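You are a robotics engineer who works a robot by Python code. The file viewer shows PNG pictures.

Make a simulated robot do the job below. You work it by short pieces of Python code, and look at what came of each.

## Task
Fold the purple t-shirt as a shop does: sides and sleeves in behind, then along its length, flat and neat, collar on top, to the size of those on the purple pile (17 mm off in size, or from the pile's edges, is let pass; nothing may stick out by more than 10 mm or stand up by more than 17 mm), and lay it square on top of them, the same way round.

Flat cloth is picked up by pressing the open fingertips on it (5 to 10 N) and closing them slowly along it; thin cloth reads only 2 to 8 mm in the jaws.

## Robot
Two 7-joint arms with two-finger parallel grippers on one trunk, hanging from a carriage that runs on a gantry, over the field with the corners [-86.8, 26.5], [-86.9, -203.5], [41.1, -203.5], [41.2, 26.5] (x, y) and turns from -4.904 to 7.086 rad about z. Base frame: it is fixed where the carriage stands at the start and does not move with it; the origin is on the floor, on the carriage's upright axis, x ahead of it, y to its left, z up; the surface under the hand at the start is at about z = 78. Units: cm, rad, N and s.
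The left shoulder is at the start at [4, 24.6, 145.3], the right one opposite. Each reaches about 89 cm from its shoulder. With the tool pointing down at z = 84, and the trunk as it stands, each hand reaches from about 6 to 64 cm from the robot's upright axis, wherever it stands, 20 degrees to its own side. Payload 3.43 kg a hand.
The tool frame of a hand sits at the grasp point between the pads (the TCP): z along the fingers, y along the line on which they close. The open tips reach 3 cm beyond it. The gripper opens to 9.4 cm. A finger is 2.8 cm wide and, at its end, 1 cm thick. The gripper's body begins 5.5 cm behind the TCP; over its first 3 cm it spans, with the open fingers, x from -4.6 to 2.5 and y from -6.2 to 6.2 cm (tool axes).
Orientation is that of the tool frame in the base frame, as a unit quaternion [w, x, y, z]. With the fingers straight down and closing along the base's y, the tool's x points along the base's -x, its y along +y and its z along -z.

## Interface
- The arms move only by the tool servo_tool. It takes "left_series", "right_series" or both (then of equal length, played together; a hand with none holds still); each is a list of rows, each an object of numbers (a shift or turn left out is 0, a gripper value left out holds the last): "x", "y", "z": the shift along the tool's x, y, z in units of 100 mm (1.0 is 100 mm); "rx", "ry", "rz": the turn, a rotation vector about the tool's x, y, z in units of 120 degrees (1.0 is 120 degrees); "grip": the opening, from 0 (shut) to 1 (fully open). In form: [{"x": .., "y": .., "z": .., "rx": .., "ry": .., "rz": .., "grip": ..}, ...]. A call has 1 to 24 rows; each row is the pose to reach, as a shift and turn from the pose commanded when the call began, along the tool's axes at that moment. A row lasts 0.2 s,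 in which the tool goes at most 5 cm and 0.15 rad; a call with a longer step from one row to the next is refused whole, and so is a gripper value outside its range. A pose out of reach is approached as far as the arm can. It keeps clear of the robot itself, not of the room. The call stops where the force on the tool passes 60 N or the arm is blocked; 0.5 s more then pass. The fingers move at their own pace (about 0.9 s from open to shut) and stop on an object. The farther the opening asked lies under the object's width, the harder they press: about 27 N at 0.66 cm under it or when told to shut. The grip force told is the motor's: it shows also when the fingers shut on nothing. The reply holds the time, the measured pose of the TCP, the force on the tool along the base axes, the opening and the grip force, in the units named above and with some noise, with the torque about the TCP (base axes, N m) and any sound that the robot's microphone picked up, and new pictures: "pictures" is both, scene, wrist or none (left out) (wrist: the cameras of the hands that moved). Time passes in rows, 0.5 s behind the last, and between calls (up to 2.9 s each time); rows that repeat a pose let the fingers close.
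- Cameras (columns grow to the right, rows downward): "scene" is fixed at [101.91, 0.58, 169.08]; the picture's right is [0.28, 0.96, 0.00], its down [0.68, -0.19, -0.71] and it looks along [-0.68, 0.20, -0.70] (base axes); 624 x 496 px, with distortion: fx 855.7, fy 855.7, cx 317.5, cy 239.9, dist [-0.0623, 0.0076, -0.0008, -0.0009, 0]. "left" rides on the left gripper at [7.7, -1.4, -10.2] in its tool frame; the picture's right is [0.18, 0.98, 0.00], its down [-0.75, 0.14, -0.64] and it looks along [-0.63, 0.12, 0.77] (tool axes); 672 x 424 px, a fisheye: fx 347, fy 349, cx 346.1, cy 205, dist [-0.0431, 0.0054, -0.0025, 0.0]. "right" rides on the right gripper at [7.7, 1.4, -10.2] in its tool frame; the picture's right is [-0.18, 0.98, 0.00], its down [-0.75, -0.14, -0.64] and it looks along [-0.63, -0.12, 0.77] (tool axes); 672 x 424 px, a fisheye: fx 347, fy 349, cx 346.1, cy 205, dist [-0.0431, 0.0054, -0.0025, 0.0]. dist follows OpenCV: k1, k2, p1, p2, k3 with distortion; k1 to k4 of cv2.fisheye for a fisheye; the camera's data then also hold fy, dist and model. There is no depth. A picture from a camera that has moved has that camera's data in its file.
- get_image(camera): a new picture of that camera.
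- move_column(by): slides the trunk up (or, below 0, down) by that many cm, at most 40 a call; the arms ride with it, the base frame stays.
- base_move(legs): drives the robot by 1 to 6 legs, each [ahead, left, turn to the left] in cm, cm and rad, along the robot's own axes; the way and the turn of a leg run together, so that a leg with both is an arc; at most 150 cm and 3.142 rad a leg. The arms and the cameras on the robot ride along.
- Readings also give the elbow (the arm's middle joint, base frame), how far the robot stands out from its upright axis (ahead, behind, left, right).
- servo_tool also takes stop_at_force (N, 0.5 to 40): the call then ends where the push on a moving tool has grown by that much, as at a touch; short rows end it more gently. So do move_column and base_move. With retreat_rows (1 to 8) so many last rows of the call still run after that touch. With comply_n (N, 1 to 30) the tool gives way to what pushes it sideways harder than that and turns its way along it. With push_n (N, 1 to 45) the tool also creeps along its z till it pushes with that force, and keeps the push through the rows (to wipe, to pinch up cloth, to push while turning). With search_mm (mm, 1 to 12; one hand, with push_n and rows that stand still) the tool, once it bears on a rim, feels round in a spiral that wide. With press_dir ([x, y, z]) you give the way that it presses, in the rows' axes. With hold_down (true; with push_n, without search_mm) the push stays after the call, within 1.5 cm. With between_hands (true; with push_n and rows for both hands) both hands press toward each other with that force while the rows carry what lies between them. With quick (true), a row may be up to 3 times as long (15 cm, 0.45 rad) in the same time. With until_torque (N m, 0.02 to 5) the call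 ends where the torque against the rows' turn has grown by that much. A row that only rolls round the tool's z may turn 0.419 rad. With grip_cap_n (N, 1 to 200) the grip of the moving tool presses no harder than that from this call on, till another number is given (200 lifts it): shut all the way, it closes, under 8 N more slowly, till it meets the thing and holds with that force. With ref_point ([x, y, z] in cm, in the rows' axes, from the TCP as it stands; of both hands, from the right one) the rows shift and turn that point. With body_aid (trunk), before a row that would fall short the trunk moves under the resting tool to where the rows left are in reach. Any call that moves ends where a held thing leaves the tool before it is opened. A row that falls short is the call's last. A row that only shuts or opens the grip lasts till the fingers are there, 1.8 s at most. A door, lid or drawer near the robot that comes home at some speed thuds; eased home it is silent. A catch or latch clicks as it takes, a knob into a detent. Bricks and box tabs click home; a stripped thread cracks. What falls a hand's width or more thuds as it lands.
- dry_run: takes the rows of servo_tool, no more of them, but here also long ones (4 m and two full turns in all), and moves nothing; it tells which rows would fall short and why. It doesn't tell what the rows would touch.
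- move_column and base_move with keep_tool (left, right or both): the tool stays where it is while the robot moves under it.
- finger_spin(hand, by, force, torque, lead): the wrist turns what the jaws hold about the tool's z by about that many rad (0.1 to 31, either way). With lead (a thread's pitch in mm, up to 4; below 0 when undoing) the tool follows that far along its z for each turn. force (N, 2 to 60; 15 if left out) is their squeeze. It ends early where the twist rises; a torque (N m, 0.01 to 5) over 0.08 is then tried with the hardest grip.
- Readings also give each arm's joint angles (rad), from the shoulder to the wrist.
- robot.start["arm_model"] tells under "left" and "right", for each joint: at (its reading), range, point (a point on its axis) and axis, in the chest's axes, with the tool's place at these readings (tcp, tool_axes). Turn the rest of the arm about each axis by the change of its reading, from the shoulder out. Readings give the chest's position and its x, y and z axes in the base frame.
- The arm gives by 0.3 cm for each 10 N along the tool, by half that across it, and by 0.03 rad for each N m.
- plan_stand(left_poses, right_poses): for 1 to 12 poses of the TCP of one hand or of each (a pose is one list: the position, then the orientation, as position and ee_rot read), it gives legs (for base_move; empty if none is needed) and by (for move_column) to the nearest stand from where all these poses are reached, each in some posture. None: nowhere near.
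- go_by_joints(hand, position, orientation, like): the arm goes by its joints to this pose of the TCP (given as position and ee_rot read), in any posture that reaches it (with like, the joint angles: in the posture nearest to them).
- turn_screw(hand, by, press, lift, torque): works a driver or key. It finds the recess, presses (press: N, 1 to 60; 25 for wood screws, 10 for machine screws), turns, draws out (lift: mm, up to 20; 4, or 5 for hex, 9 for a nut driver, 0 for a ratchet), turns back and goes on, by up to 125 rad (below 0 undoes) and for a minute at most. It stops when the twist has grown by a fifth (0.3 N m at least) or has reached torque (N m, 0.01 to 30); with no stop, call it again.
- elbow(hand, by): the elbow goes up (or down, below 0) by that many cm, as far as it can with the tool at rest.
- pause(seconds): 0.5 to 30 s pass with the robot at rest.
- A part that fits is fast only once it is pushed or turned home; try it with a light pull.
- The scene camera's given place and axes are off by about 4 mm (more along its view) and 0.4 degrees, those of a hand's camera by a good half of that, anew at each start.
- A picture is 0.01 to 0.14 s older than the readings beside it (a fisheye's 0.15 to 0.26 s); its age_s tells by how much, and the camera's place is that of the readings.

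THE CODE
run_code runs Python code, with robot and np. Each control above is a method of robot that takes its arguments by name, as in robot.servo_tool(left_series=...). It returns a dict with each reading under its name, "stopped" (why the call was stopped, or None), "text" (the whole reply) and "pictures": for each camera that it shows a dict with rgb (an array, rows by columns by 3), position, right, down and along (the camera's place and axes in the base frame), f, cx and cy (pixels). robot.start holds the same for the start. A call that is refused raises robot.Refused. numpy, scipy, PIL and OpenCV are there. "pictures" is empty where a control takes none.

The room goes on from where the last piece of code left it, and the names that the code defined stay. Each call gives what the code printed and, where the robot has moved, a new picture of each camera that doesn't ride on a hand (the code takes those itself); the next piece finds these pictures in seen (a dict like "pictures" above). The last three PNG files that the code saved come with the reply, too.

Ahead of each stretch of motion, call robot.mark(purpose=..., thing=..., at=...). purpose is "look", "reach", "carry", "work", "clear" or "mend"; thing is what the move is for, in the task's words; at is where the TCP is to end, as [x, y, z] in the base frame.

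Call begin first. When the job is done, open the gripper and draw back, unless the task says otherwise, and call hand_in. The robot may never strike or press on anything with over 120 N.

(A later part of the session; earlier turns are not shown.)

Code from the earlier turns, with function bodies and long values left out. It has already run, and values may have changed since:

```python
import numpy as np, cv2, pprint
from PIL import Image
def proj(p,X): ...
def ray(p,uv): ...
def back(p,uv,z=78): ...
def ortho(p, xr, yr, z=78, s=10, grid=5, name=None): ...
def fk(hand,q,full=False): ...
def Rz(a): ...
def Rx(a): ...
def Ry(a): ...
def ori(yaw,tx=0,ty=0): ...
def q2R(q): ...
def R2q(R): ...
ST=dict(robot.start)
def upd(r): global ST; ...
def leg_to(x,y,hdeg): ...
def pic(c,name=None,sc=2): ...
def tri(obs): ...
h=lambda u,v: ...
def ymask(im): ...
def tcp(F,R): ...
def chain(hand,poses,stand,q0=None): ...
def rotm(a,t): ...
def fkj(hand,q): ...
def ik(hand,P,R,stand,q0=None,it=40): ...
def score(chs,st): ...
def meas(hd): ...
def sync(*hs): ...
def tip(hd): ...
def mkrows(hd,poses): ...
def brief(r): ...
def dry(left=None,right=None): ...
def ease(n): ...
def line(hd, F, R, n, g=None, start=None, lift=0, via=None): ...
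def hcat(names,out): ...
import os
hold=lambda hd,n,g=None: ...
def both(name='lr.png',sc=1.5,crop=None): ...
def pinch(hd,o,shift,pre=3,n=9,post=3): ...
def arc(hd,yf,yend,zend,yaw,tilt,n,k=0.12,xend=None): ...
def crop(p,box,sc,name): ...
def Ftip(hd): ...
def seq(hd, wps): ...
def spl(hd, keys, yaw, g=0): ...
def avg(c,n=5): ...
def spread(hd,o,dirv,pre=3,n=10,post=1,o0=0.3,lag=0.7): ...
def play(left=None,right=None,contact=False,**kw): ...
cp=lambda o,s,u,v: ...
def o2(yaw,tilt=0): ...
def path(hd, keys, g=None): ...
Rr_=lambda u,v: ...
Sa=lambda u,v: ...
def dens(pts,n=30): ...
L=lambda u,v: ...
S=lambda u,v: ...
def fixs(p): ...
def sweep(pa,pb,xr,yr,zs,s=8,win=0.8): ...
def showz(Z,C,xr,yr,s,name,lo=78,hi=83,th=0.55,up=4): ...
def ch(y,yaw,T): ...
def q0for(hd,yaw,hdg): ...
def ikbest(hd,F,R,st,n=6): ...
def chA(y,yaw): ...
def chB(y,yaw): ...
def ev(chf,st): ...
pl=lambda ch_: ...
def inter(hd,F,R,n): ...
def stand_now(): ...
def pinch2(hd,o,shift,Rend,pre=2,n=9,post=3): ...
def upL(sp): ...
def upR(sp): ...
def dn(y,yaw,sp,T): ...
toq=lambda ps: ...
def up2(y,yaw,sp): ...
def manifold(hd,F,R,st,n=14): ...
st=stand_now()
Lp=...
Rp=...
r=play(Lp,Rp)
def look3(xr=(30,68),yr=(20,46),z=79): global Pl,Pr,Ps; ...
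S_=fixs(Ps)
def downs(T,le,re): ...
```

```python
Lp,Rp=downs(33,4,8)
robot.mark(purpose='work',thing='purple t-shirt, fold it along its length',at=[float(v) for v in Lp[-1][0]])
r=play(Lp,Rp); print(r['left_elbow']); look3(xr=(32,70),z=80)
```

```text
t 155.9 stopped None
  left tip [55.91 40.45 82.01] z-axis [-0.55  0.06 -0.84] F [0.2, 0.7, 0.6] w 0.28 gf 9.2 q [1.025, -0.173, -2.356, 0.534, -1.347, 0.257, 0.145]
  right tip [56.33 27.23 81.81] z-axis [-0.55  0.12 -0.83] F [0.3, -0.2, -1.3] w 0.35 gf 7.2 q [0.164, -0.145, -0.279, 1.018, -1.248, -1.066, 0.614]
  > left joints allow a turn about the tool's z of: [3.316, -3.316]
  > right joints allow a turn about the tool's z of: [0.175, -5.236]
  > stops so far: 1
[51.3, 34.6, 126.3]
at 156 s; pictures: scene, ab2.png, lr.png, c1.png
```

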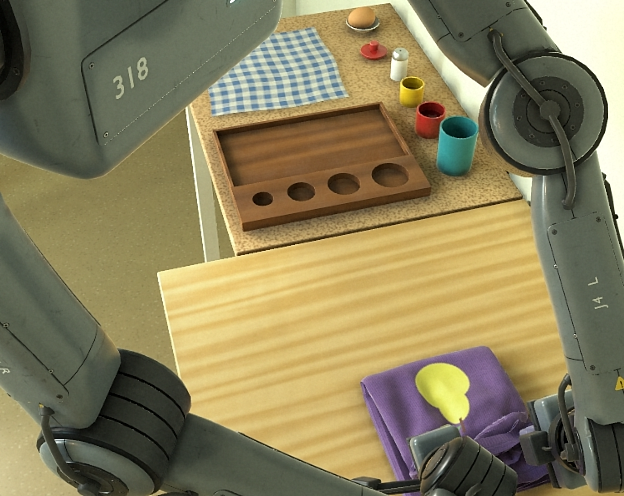

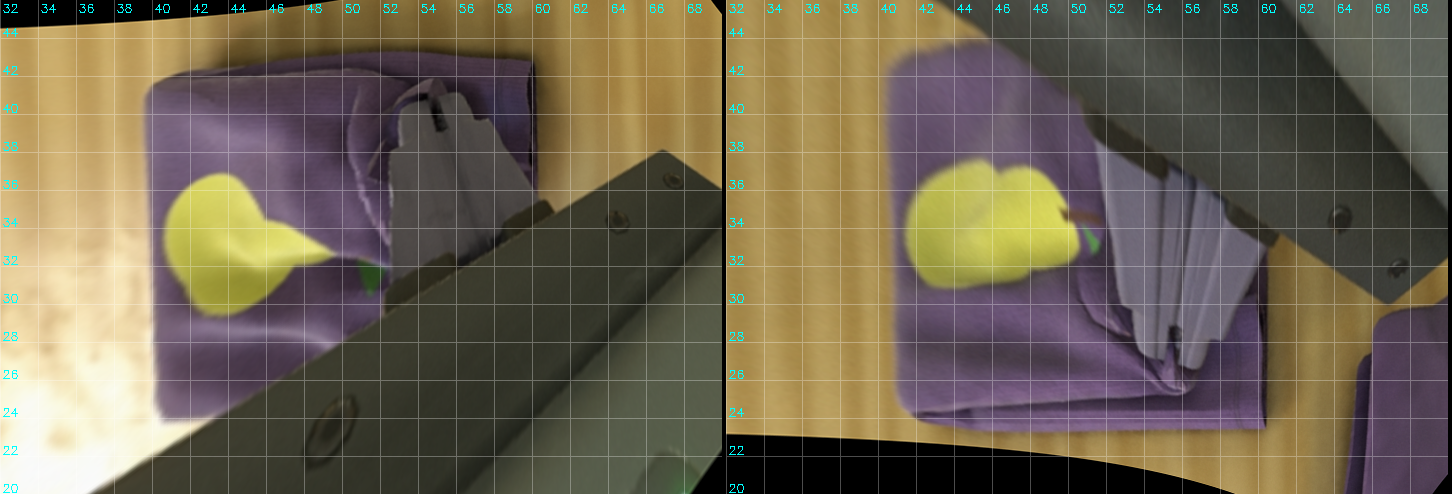

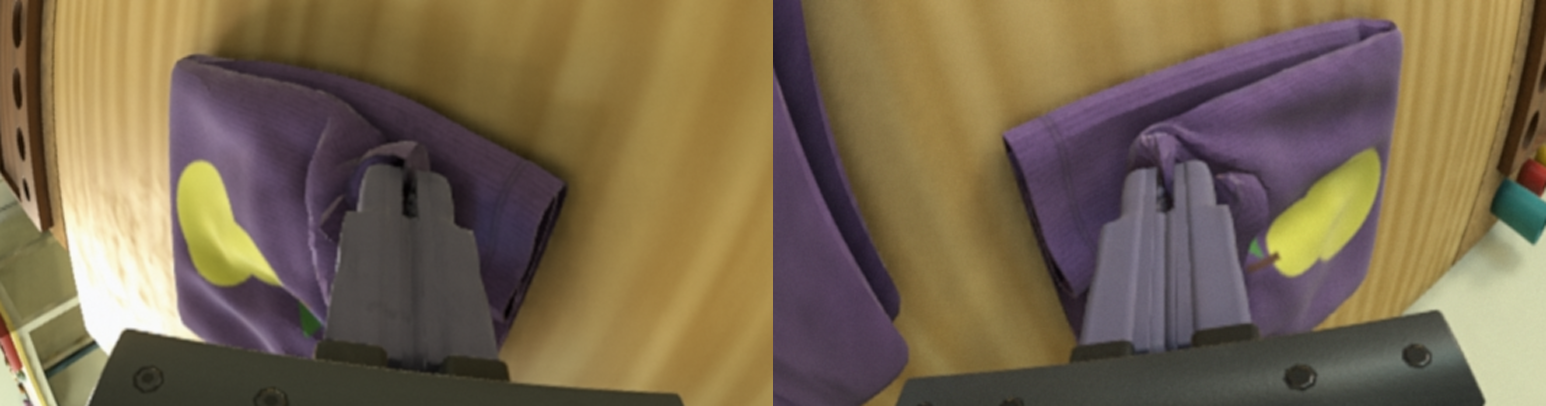

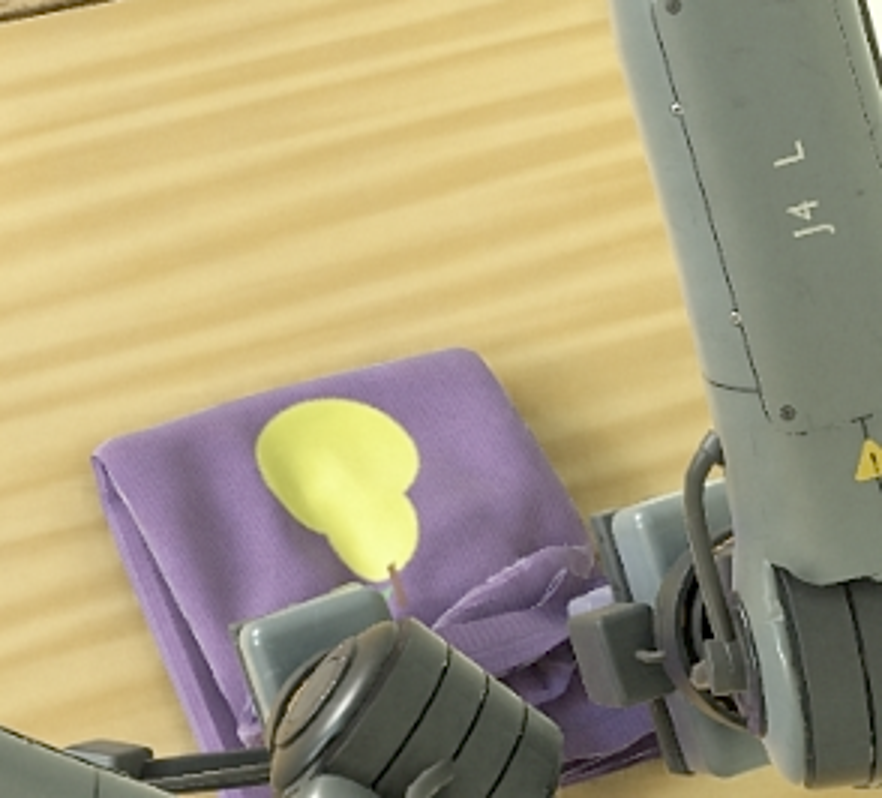

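```python
print(tip('left'),tip('right'))
print(ST.keys())
look3((34,70),(18,48),80.5)
```

```text
[55.91 40.45 82.01] [56.33 27.23 81.81]
dict_keys(['stopped', 'text', 't', 'left_position', 'left_ee_rot', 'left_ft_force', 'left_moment', 'left_gripper_width', 'left_finger_force', 'left_joint angles', 'left_elbow', 'right_position', 'right_ee_rot', 'right_ft_force', 'right_moment', 'right_gripper_width', 'right_finger_force', 'right_joint angles', 'right_elbow', 'trunk travel left (down, up)', 'robot x, y, heading', 'stands out', 'chest position', 'chest axes', 'pictures', 'arm_model', "left joints allow a turn about the tool's z of", "right joints allow a turn about the tool's z of", 'left_mean force', 'right_mean force', 'stopped in row 1 (left hand)', 'the left forearm leant on something, up to 54 N', 'stops so far', 'stopped in row 14 (left hand)', 'the left forearm leant on something, up to 15 N', 'cut short'])
at 156 s; pictures: ab2.png, lr.png, c1.png
```

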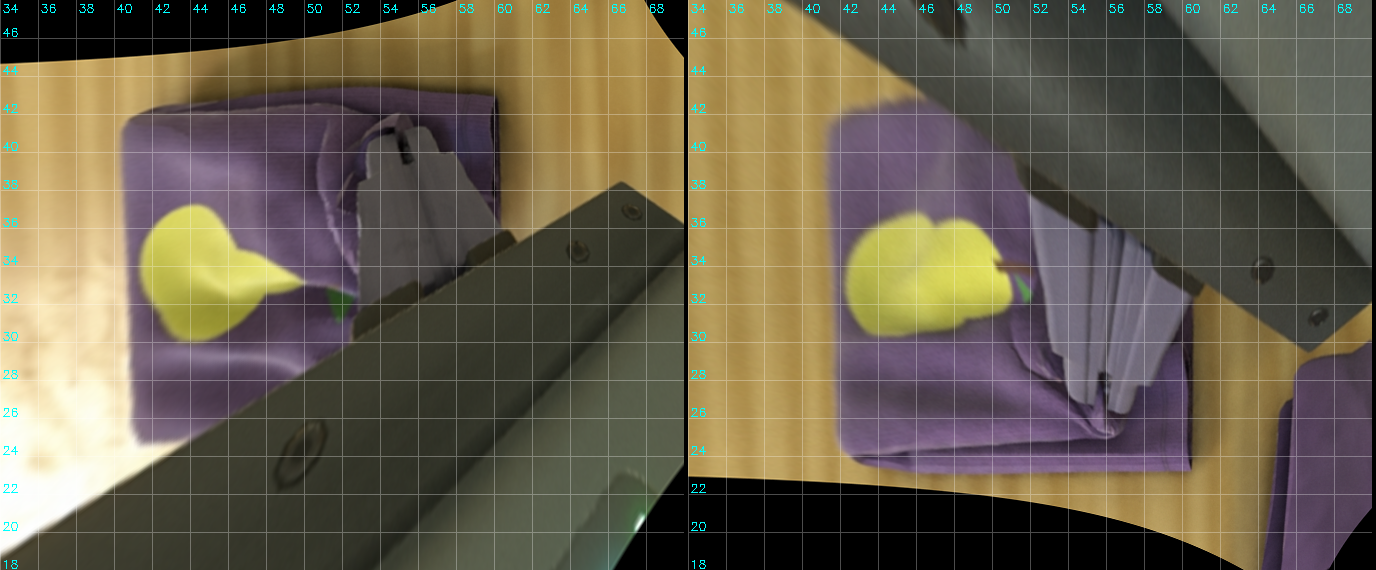

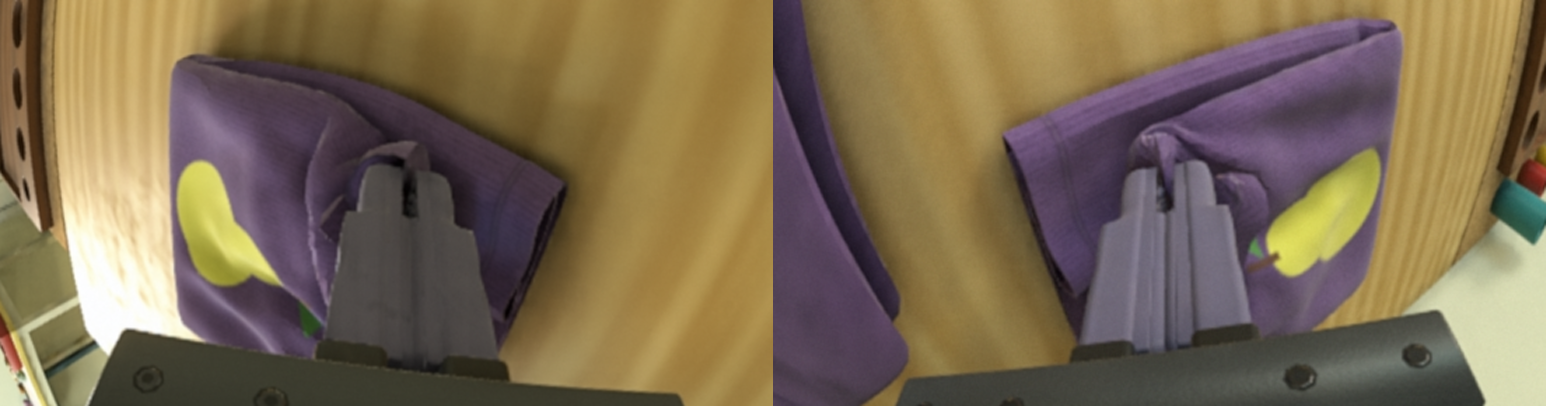

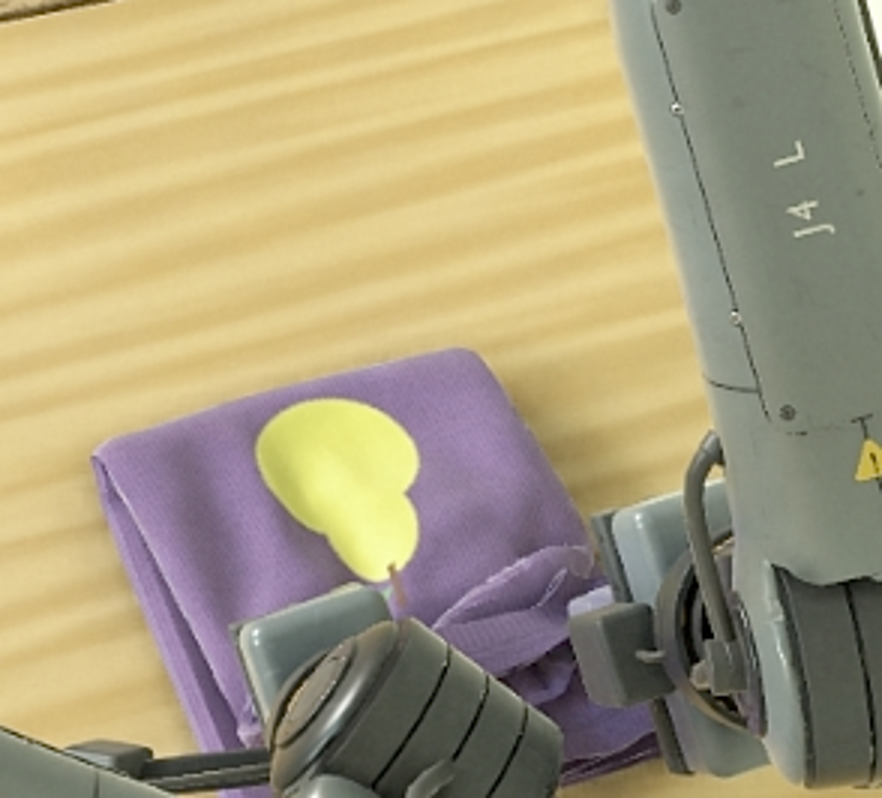

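```python
robot.mark(purpose='clear',thing='purple t-shirt',at=[56.5,40.5,88.0])
RL=ori(-90,4,33); RR=ori(90,8,33)
RL2=ori(-90,2,15); RR2=ori(90,8,15)
gfun=lambda i: None if i<4 else 2.4
L=path('left',[(3,(56.6,40.7,81.4),RL),(4,(56.6,40.7,81.4),RL),(6,(56.6,40.7,81.45),RL),(9,(57.2,40.5,84.0),ori(-90,3,24)),(12,(56.0,40.3,86.0),RL2)],gfun)
Rr=path('right',[(3,(56.9,26.95,81.2),RR),(4,(56.9,26.95,81.2),RR),(6,(56.9,26.95,81.25),RR),(9,(57.5,27.0,83.8),ori(90,8,24)),(12,(56.2,27.0,86.0),RR2)],gfun)
print(dry(L,Rr))
```

```text
every row is in reach
None
at 156 s; pictures: scene
```

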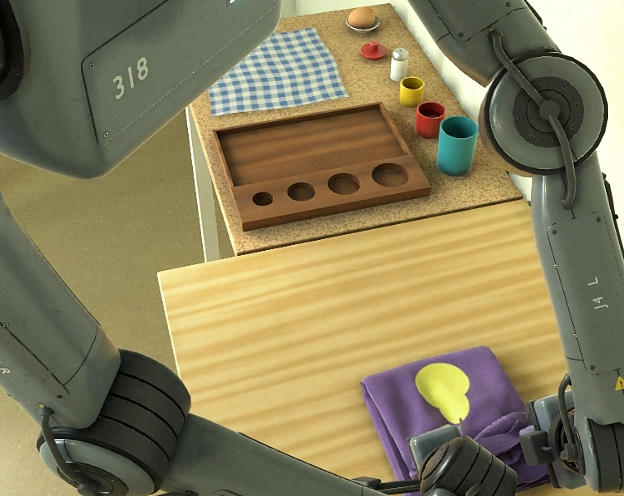

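```python
r=play(L,Rr); brief(r); print(r['left_elbow'])
look3((34,70),(18,48),80.5)
```

```text
t 159.3 stopped None
  left tip [56.08 40.35 85.99] z-axis [-0.26  0.04 -0.97] F [1.4, -0.1, -0.9] w 2.36 gf 0.0 q [1.199, 0.307, -2.054, 1.36, -1.182, -0.178, 0.36]
  right tip [56.3  26.92 85.95] z-axis [-0.26  0.13 -0.96] F [0.1, 0.3, -1.3] w 2.35 gf 0.0 q [0.028, -0.082, -0.515, 1.438, -1.1, -1.312, 0.785]
  > left joints allow a turn about the tool's z of: [3.665, -2.793]
  > right joints allow a turn about the tool's z of: [0.873, -5.411]
  > stops so far: 1
t 159.3 stopped None
  left tip [56.08 40.35 85.99] z-axis [-0.26  0.04 -0.97] F [1.4, -0.1, -0.9] w 2.36 gf 0.0 q [1.199, 0.307, -2.054, 1.36, -1.182, -0.178, 0.36]
  right tip [56.3  26.92 85.95] z-axis [-0.26  0.13 -0.96] F [0.1, 0.3, -1.3] w 2.35 gf 0.0 q [0.028, -0.082, -0.515, 1.438, -1.1, -1.312, 0.785]
  > left joints allow a turn about the tool's z of: [3.665, -2.793]
  > right joints allow a turn about the tool's z of: [0.873, -5.411]
  > stops so far: 1
[43.0, 48.2, 132.0]
at 159 s; pictures: scene, ab2.png, lr.png, c1.png
```

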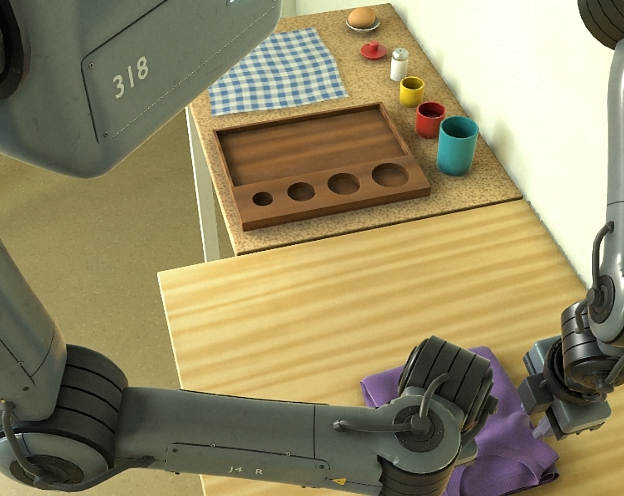

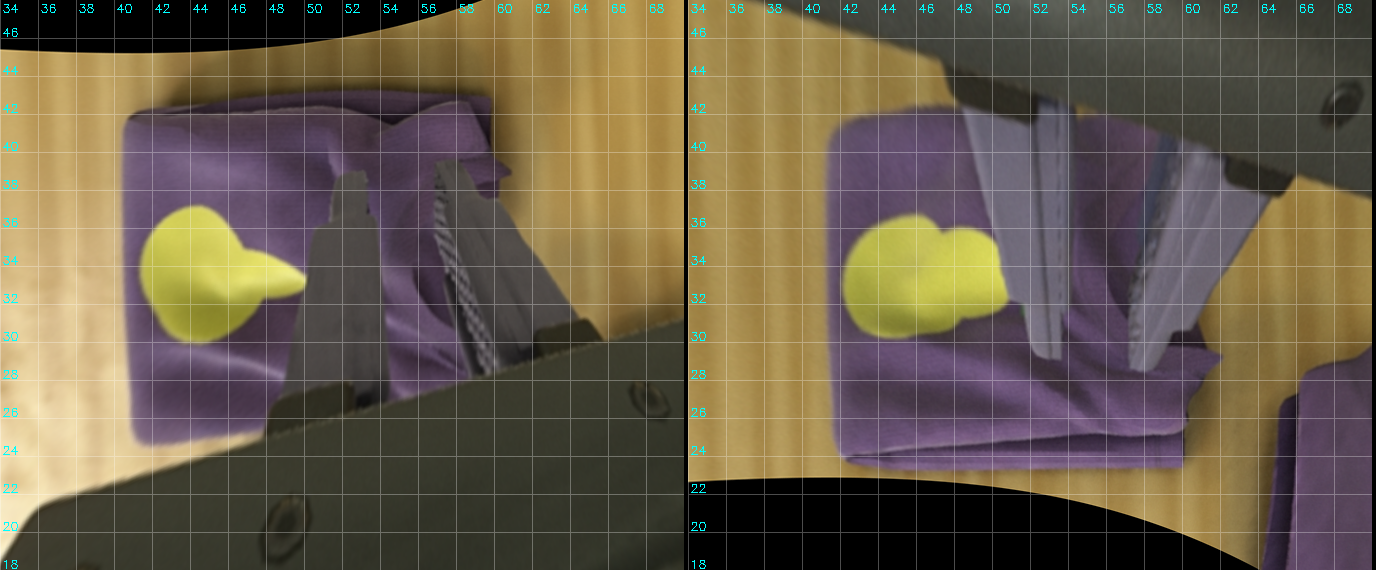

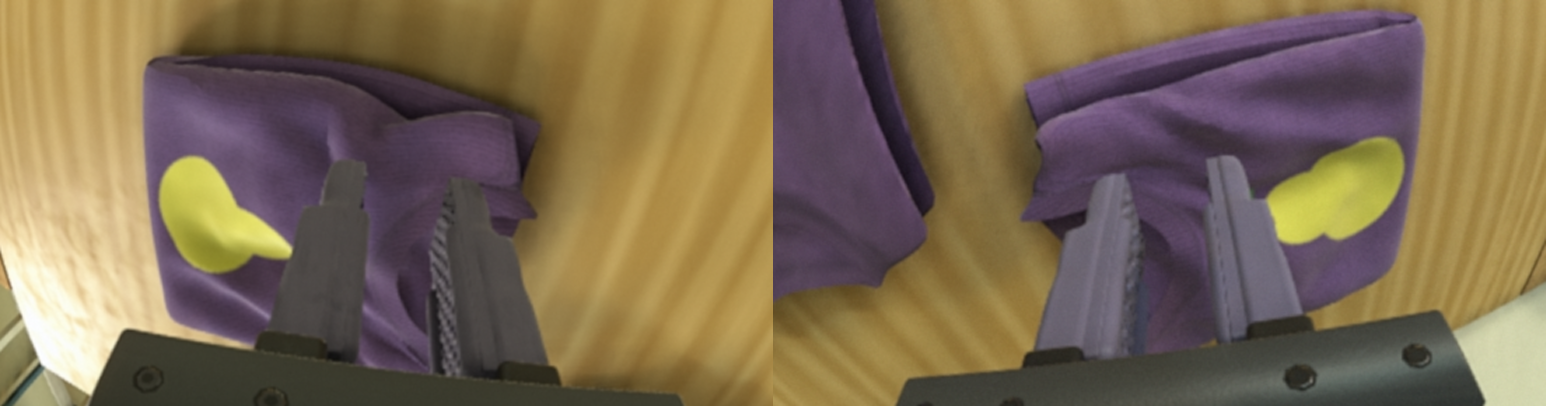

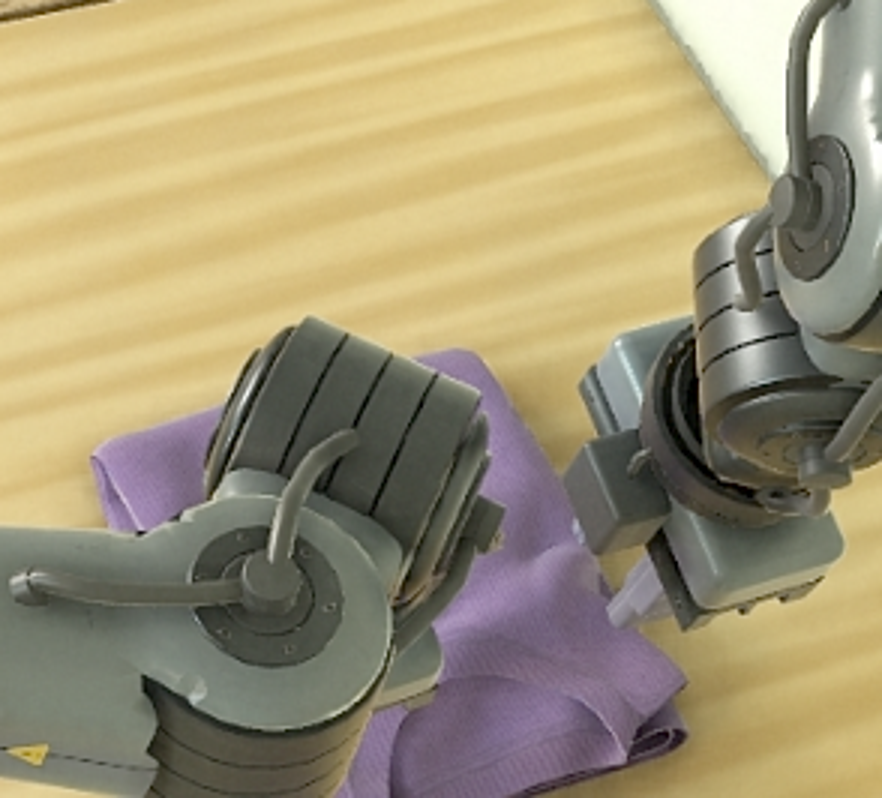

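```python
Pl=avg('left',4); Pr=avg('right',4); Ps=avg('scene',3)
print(Pl['position'],Pr['position'])
crop(Pl,(140,10,480,260),4,'a.png'); crop(Pr,(150,0,550,250),4,'b.png')
```

```text
[57.99 47.53 99.4 ] [58.3  17.57 97.98]
at 159 s; pictures: a.png, b.png
```

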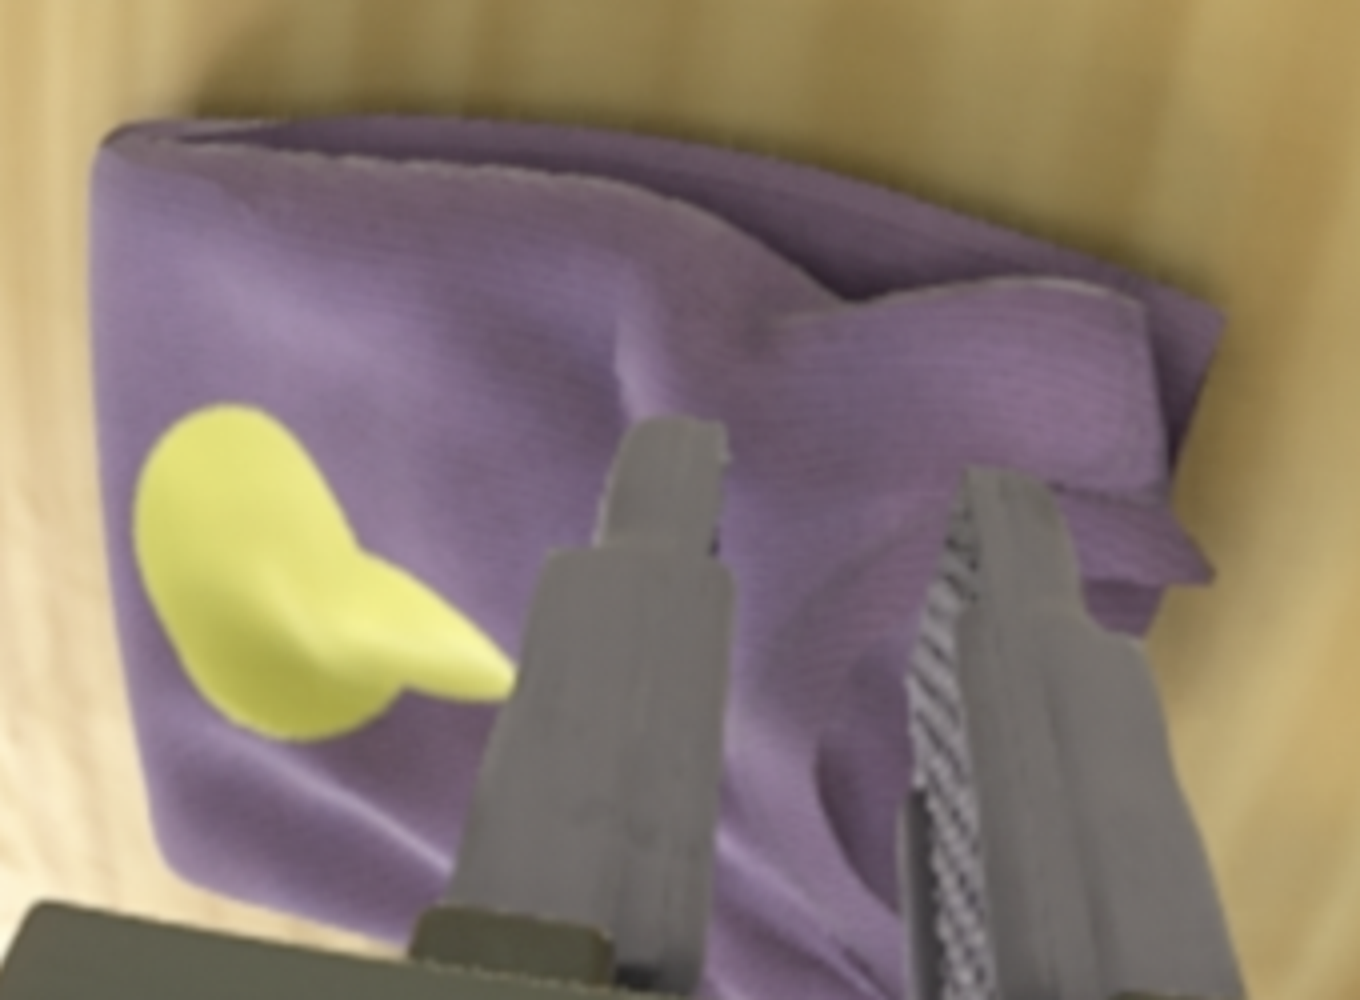

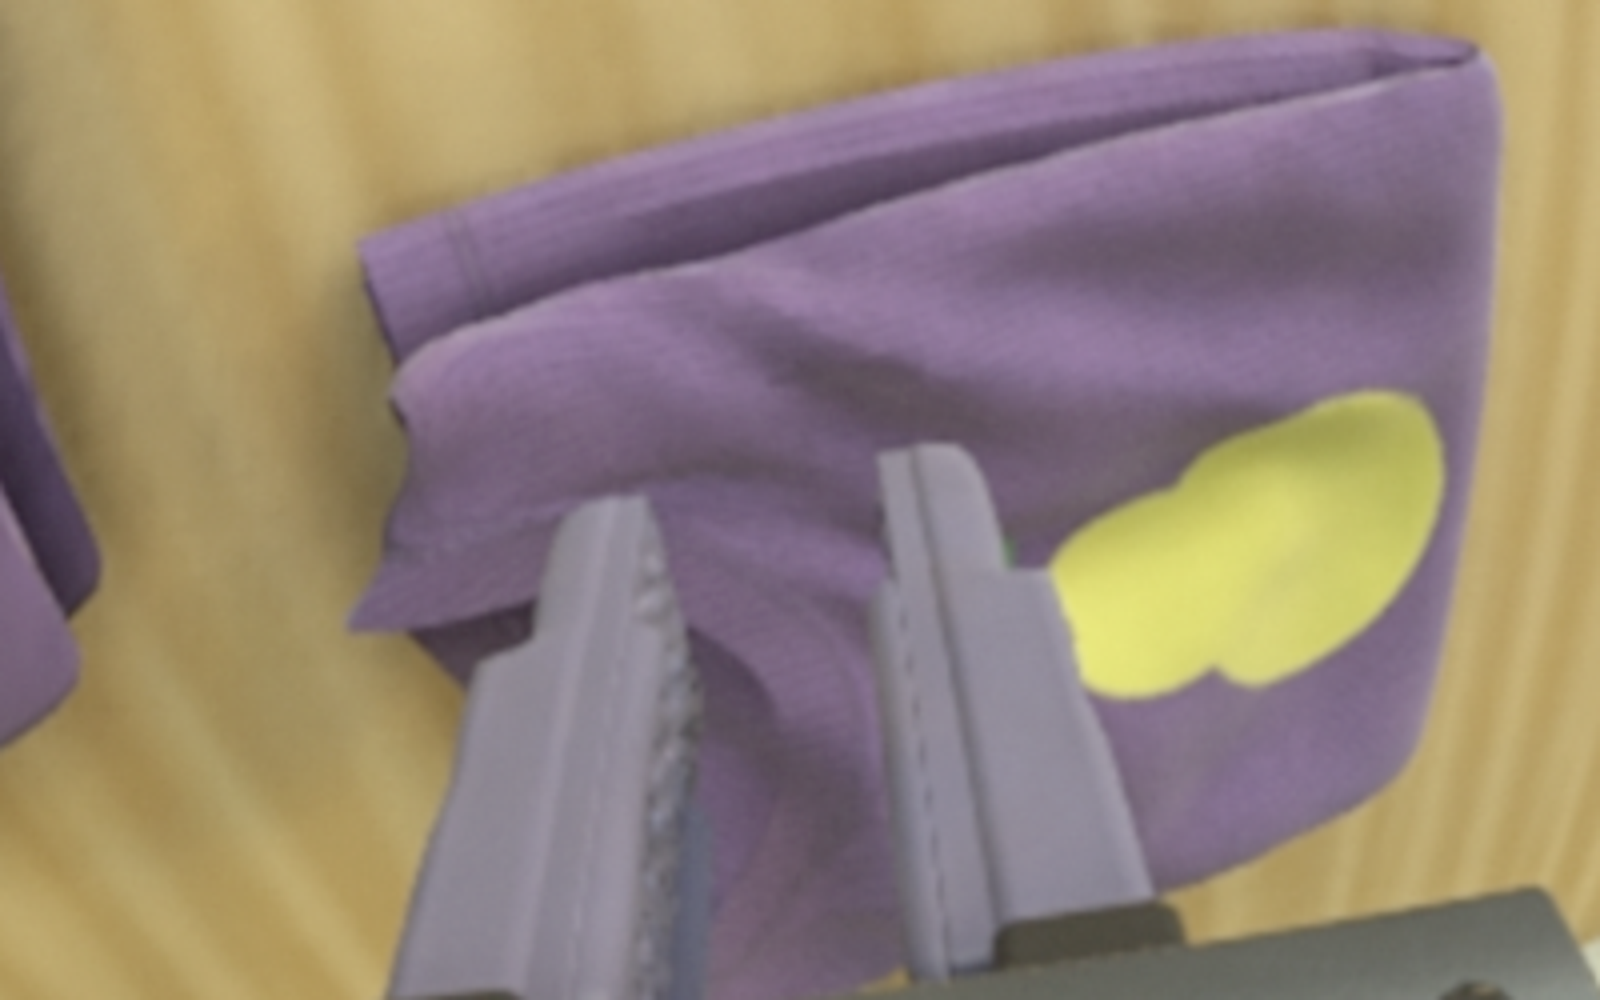

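```python
cl=lambda u,v:cp((140,10),4,u,v); cr=lambda u,v:cp((150,0),4,u,v); cs=lambda u,v:cp((330,230),3,u,v)
print('notch far',tri([(Pl,cl(358,548)),(Pr,cr(1215,668))]))
print('notch near',tri([(Pl,cl(405,688)),(Pr,cr(1180,487))]))
Pf=fixs(Ps)
print('far collar tip',tri([(Pl,cl(1213,578)),(Pf,cs(628,762))]))
print('far shoulder',tri([(Pl,cl(1140,300)),(Pf,cs(688,682))]))
print('far hem corner',tri([(Pl,cl(1226,316)),(Pf,cs(688,736))]))
print('near fold corner',tri([(Pr,cr(1480,52)),(Pf,cs(93,456))]))
xr=(36,66); yr=(20,46); zs=np.arange(78,85,0.1)
Z,C=sweep(Pl,Pr,xr,yr,zs,s=8,win=0.8); showz(Z,C,xr,yr,8,'a.png',78,85)
Z,C=sweep(Pl,Pf,xr,yr,zs,s=8,win=0.8); showz(Z,C,xr,yr,8,'b.png',78,85)
crop(Ps,(440,380,600,496),7,'c1.png')
```

```text
notch far (array([47.39, 35.42, 81.03]), array([0.23, 0.23]))
notch near (array([47.73, 31.85, 79.89]), array([0.18, 0.18]))
far collar tip (array([61.03, 39.12, 80.59]), array([0.19, 0.19]))
far shoulder (array([58.7 , 42.86, 80.87]), array([0.12, 0.12]))
far hem corner (array([60.04, 42.59, 79.08]), array([0.12, 0.12]))
near fold corner (array([40.23, 24.57, 78.33]), array([0.07, 0.07]))
at 159 s; pictures: a.png, b.png, c1.png
```

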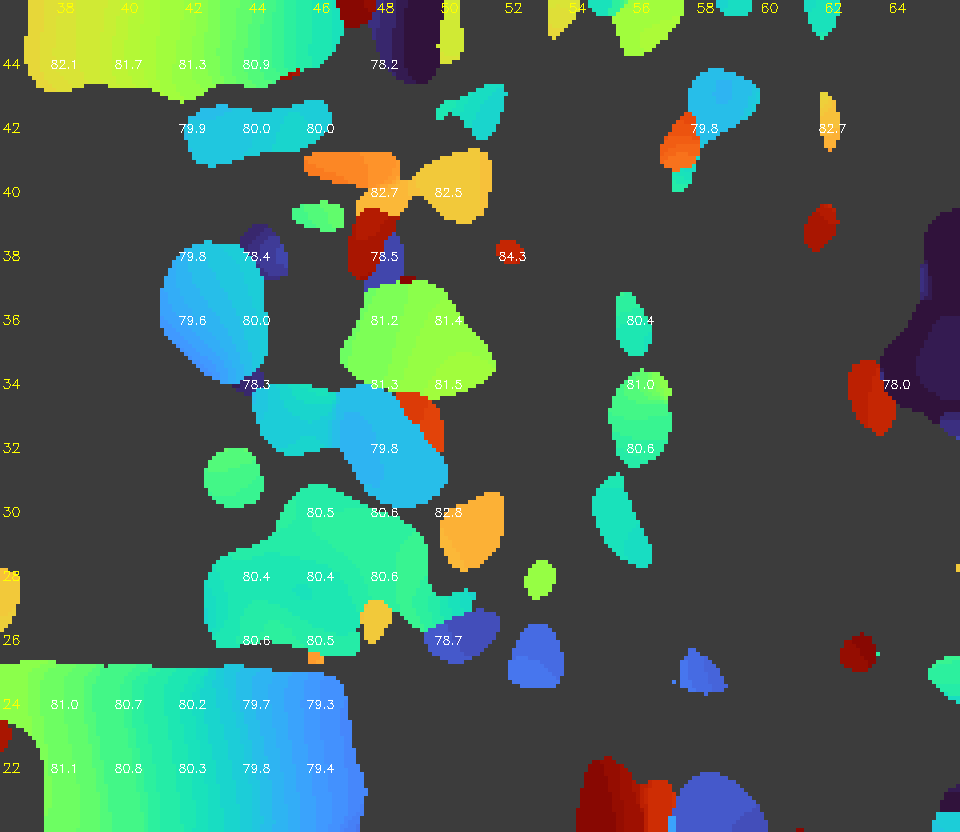

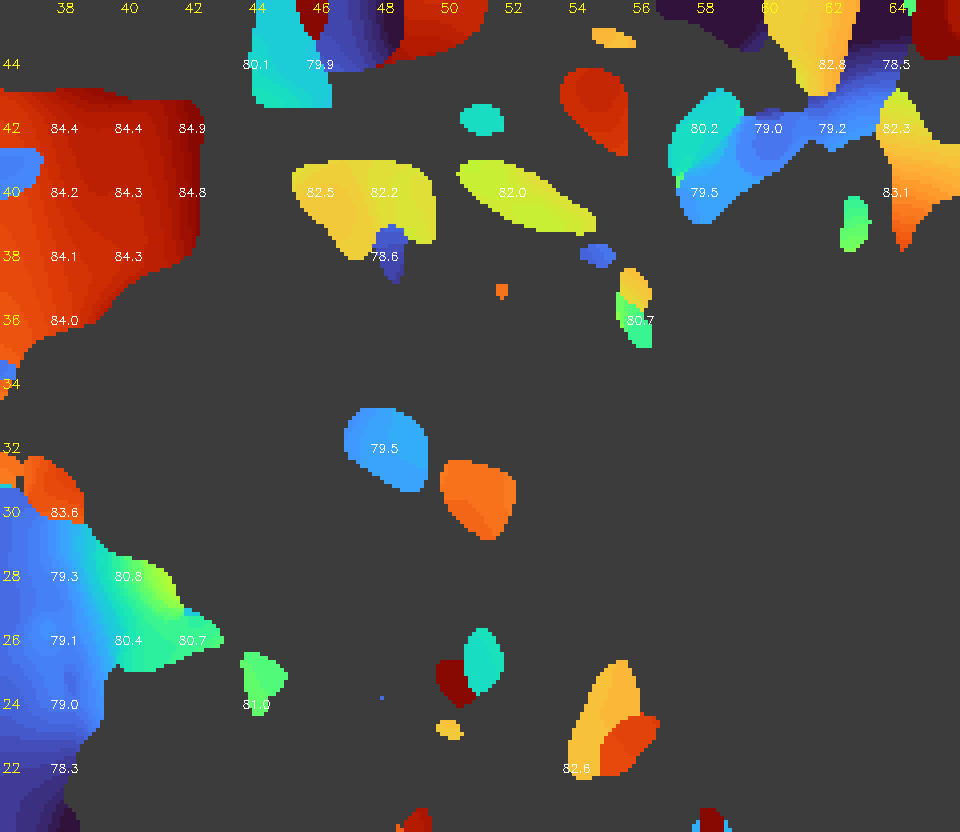

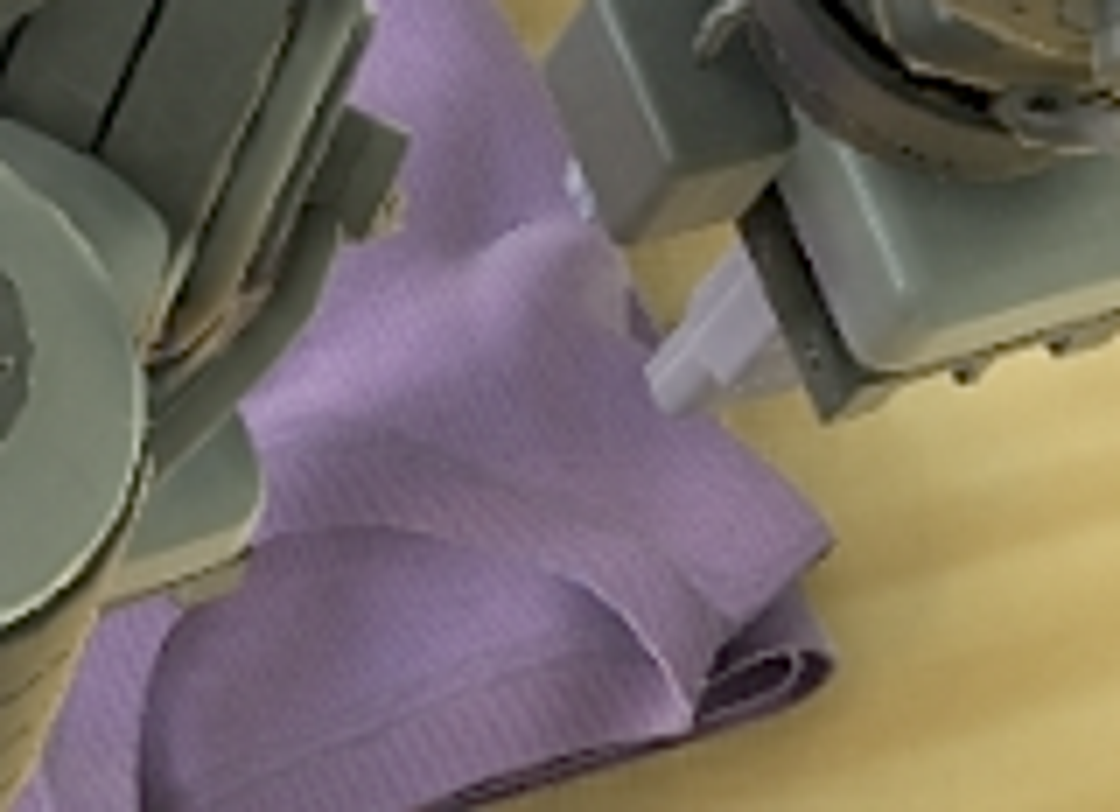

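```python
print(stand_now())
Pl0,Pr0=Pl,Pr
RLv=ori(-90,0,0); RRv=ori(90,10,0)
L=path('left',[(6,(50.5,39.3,84.5),RLv)],2.4); Rr=path('right',[(6,(51.5,27.3,86.0),RRv)],8.0)
dry(L,Rr)
m=manifold('left',(50.5,39.3,84.5),RLv,stand_now()); print(np.array(m) if m is not None else m)
```

```text
(40.27, 1.17, np.float64(43.53327618285231), 145.42)
every row is in reach
[[ 31.86  52.48 131.9 ]
 [ 32.34  52.57 132.33]
 [ 32.84  52.65 132.75]
 ...
 [ 20.9   40.73 117.67]
 [ 20.82  40.17 117.32]
 [ 20.75  39.61 116.97]]
at 159 s; pictures: scene
```

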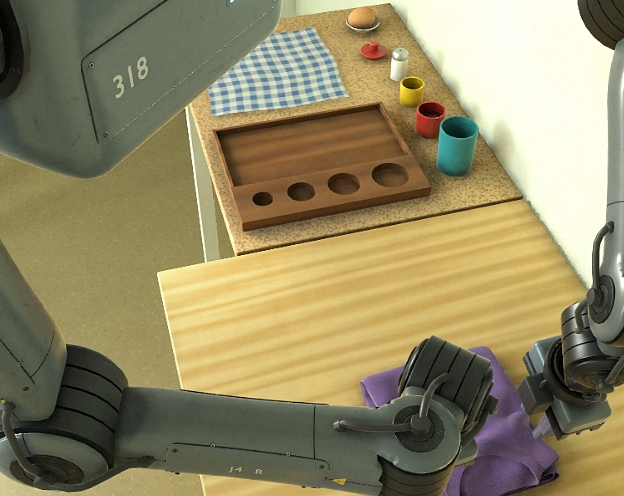

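```python
print(m[:,1].max())
assert m[:,1].max()<53.8
robot.mark(purpose='reach',thing='purple t-shirt',at=[50.5,39.3,87.5])
r=play(L,Rr); print(r['left_elbow'])
look3((34,70),(18,48),80.5)
```

```text
52.83949457312092
t 161.0 stopped None
  left tip [50.48 39.28 84.46] z-axis [-0.  0. -1.] F [0.9, -0.4, -0.5] w 2.36 gf 0.2 q [1.152, 0.639, -2.098, 1.717, -0.829, -0.435, 0.243]
  right tip [51.44 27.33 86.07] z-axis [ 0.    0.18 -0.98] F [0.8, 0.2, -1.3] w 8.03 gf 0.1 q [0.171, 0.07, -1.112, 1.541, -0.609, -1.344, 0.915]
  > left joints allow a turn about the tool's z of: [3.491, -3.142]
  > right joints allow a turn about the tool's z of: [2.967, -5.585]
  > stops so far: 1
[32.4, 52.5, 132.3]
at 161 s; pictures: scene, ab2.png, lr.png, c1.png
```

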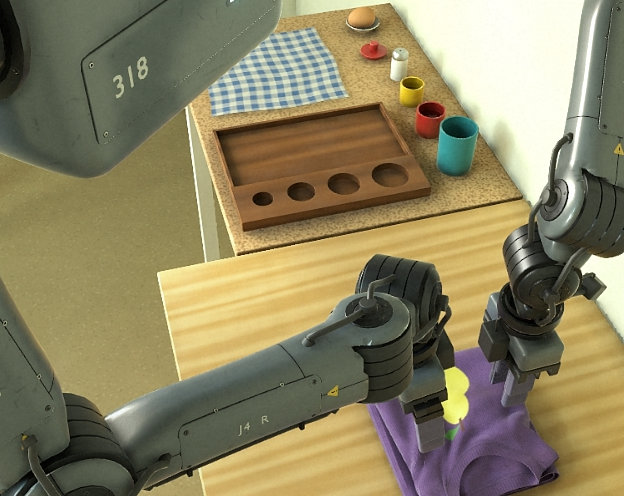

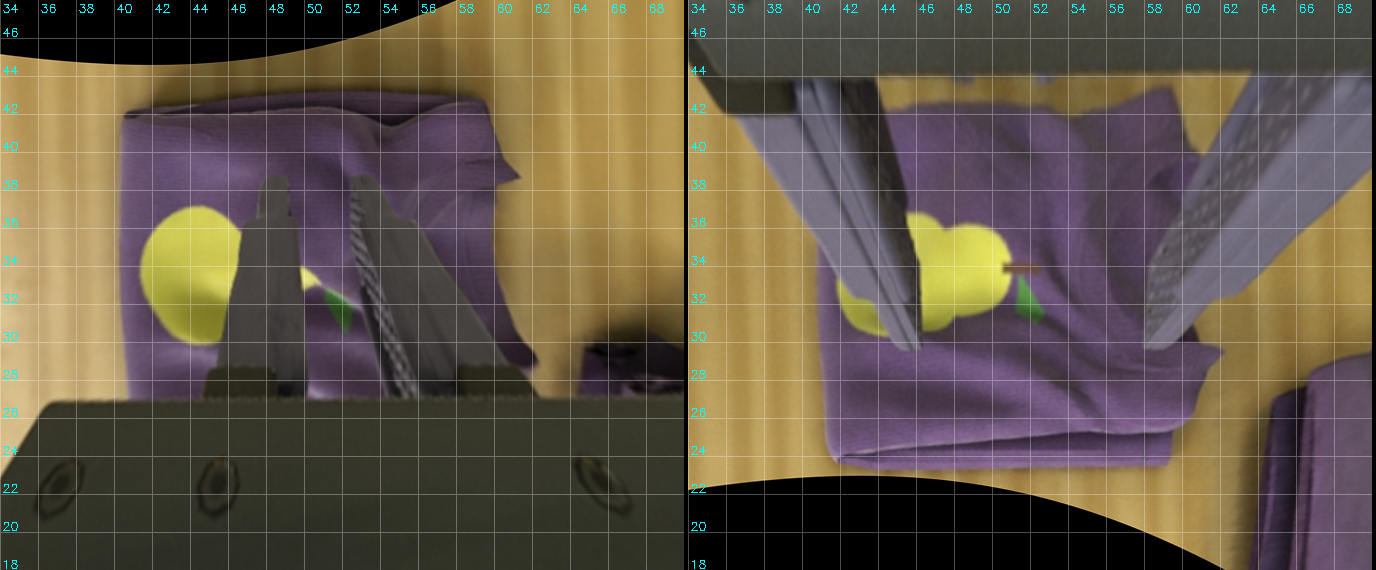

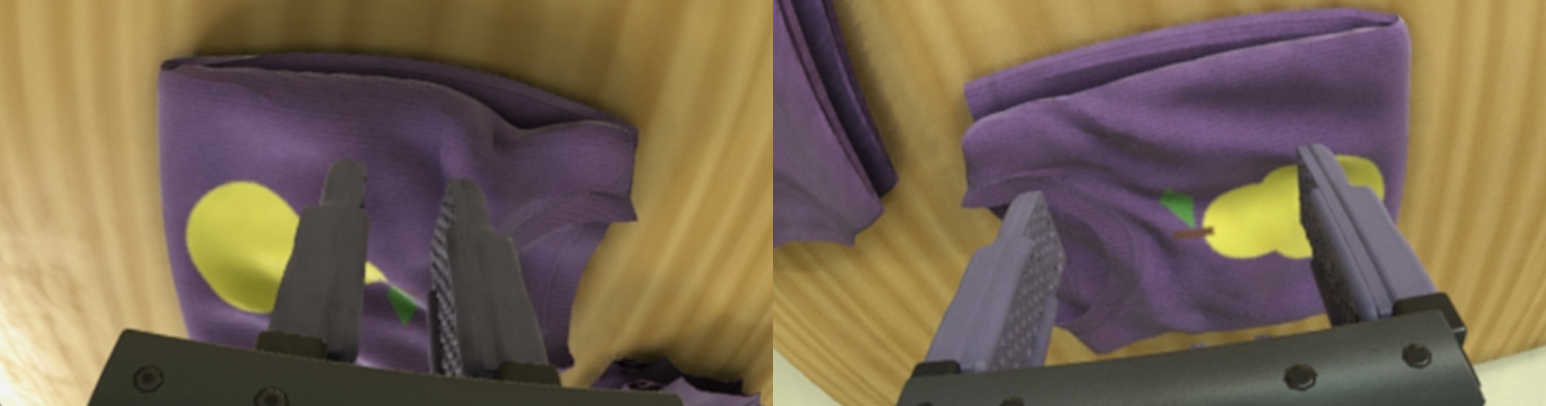

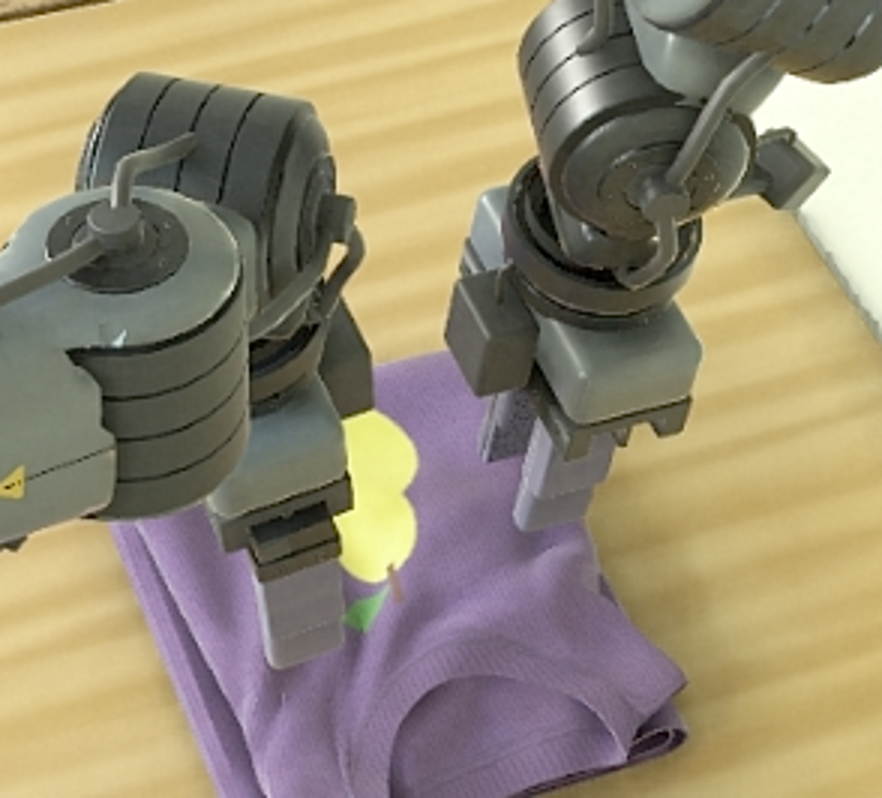

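```python
Pl=avg('left',4); Pr=avg('right',4); Pl1,Pr1=Pl,Pr
xr=(36,66); yr=(20,46); zs=np.arange(78,84,0.1)
Z,C=sweep(Pl0,Pl1,xr,yr,zs,s=8,win=0.7); showz(Z,C,xr,yr,8,'a.png',78,84,th=0.5)
Z,C=sweep(Pr0,Pr1,xr,yr,zs,s=8,win=0.7); showz(Z,C,xr,yr,8,'b.png',78,84,th=0.5)
Z,C=sweep(Pl1,Pr1,xr,yr,zs,s=8,win=0.7); showz(Z,C,xr,yr,8,'c.png',78,84,th=0.5)
```

```text
at 161 s; pictures: a.png, b.png, c.png
```

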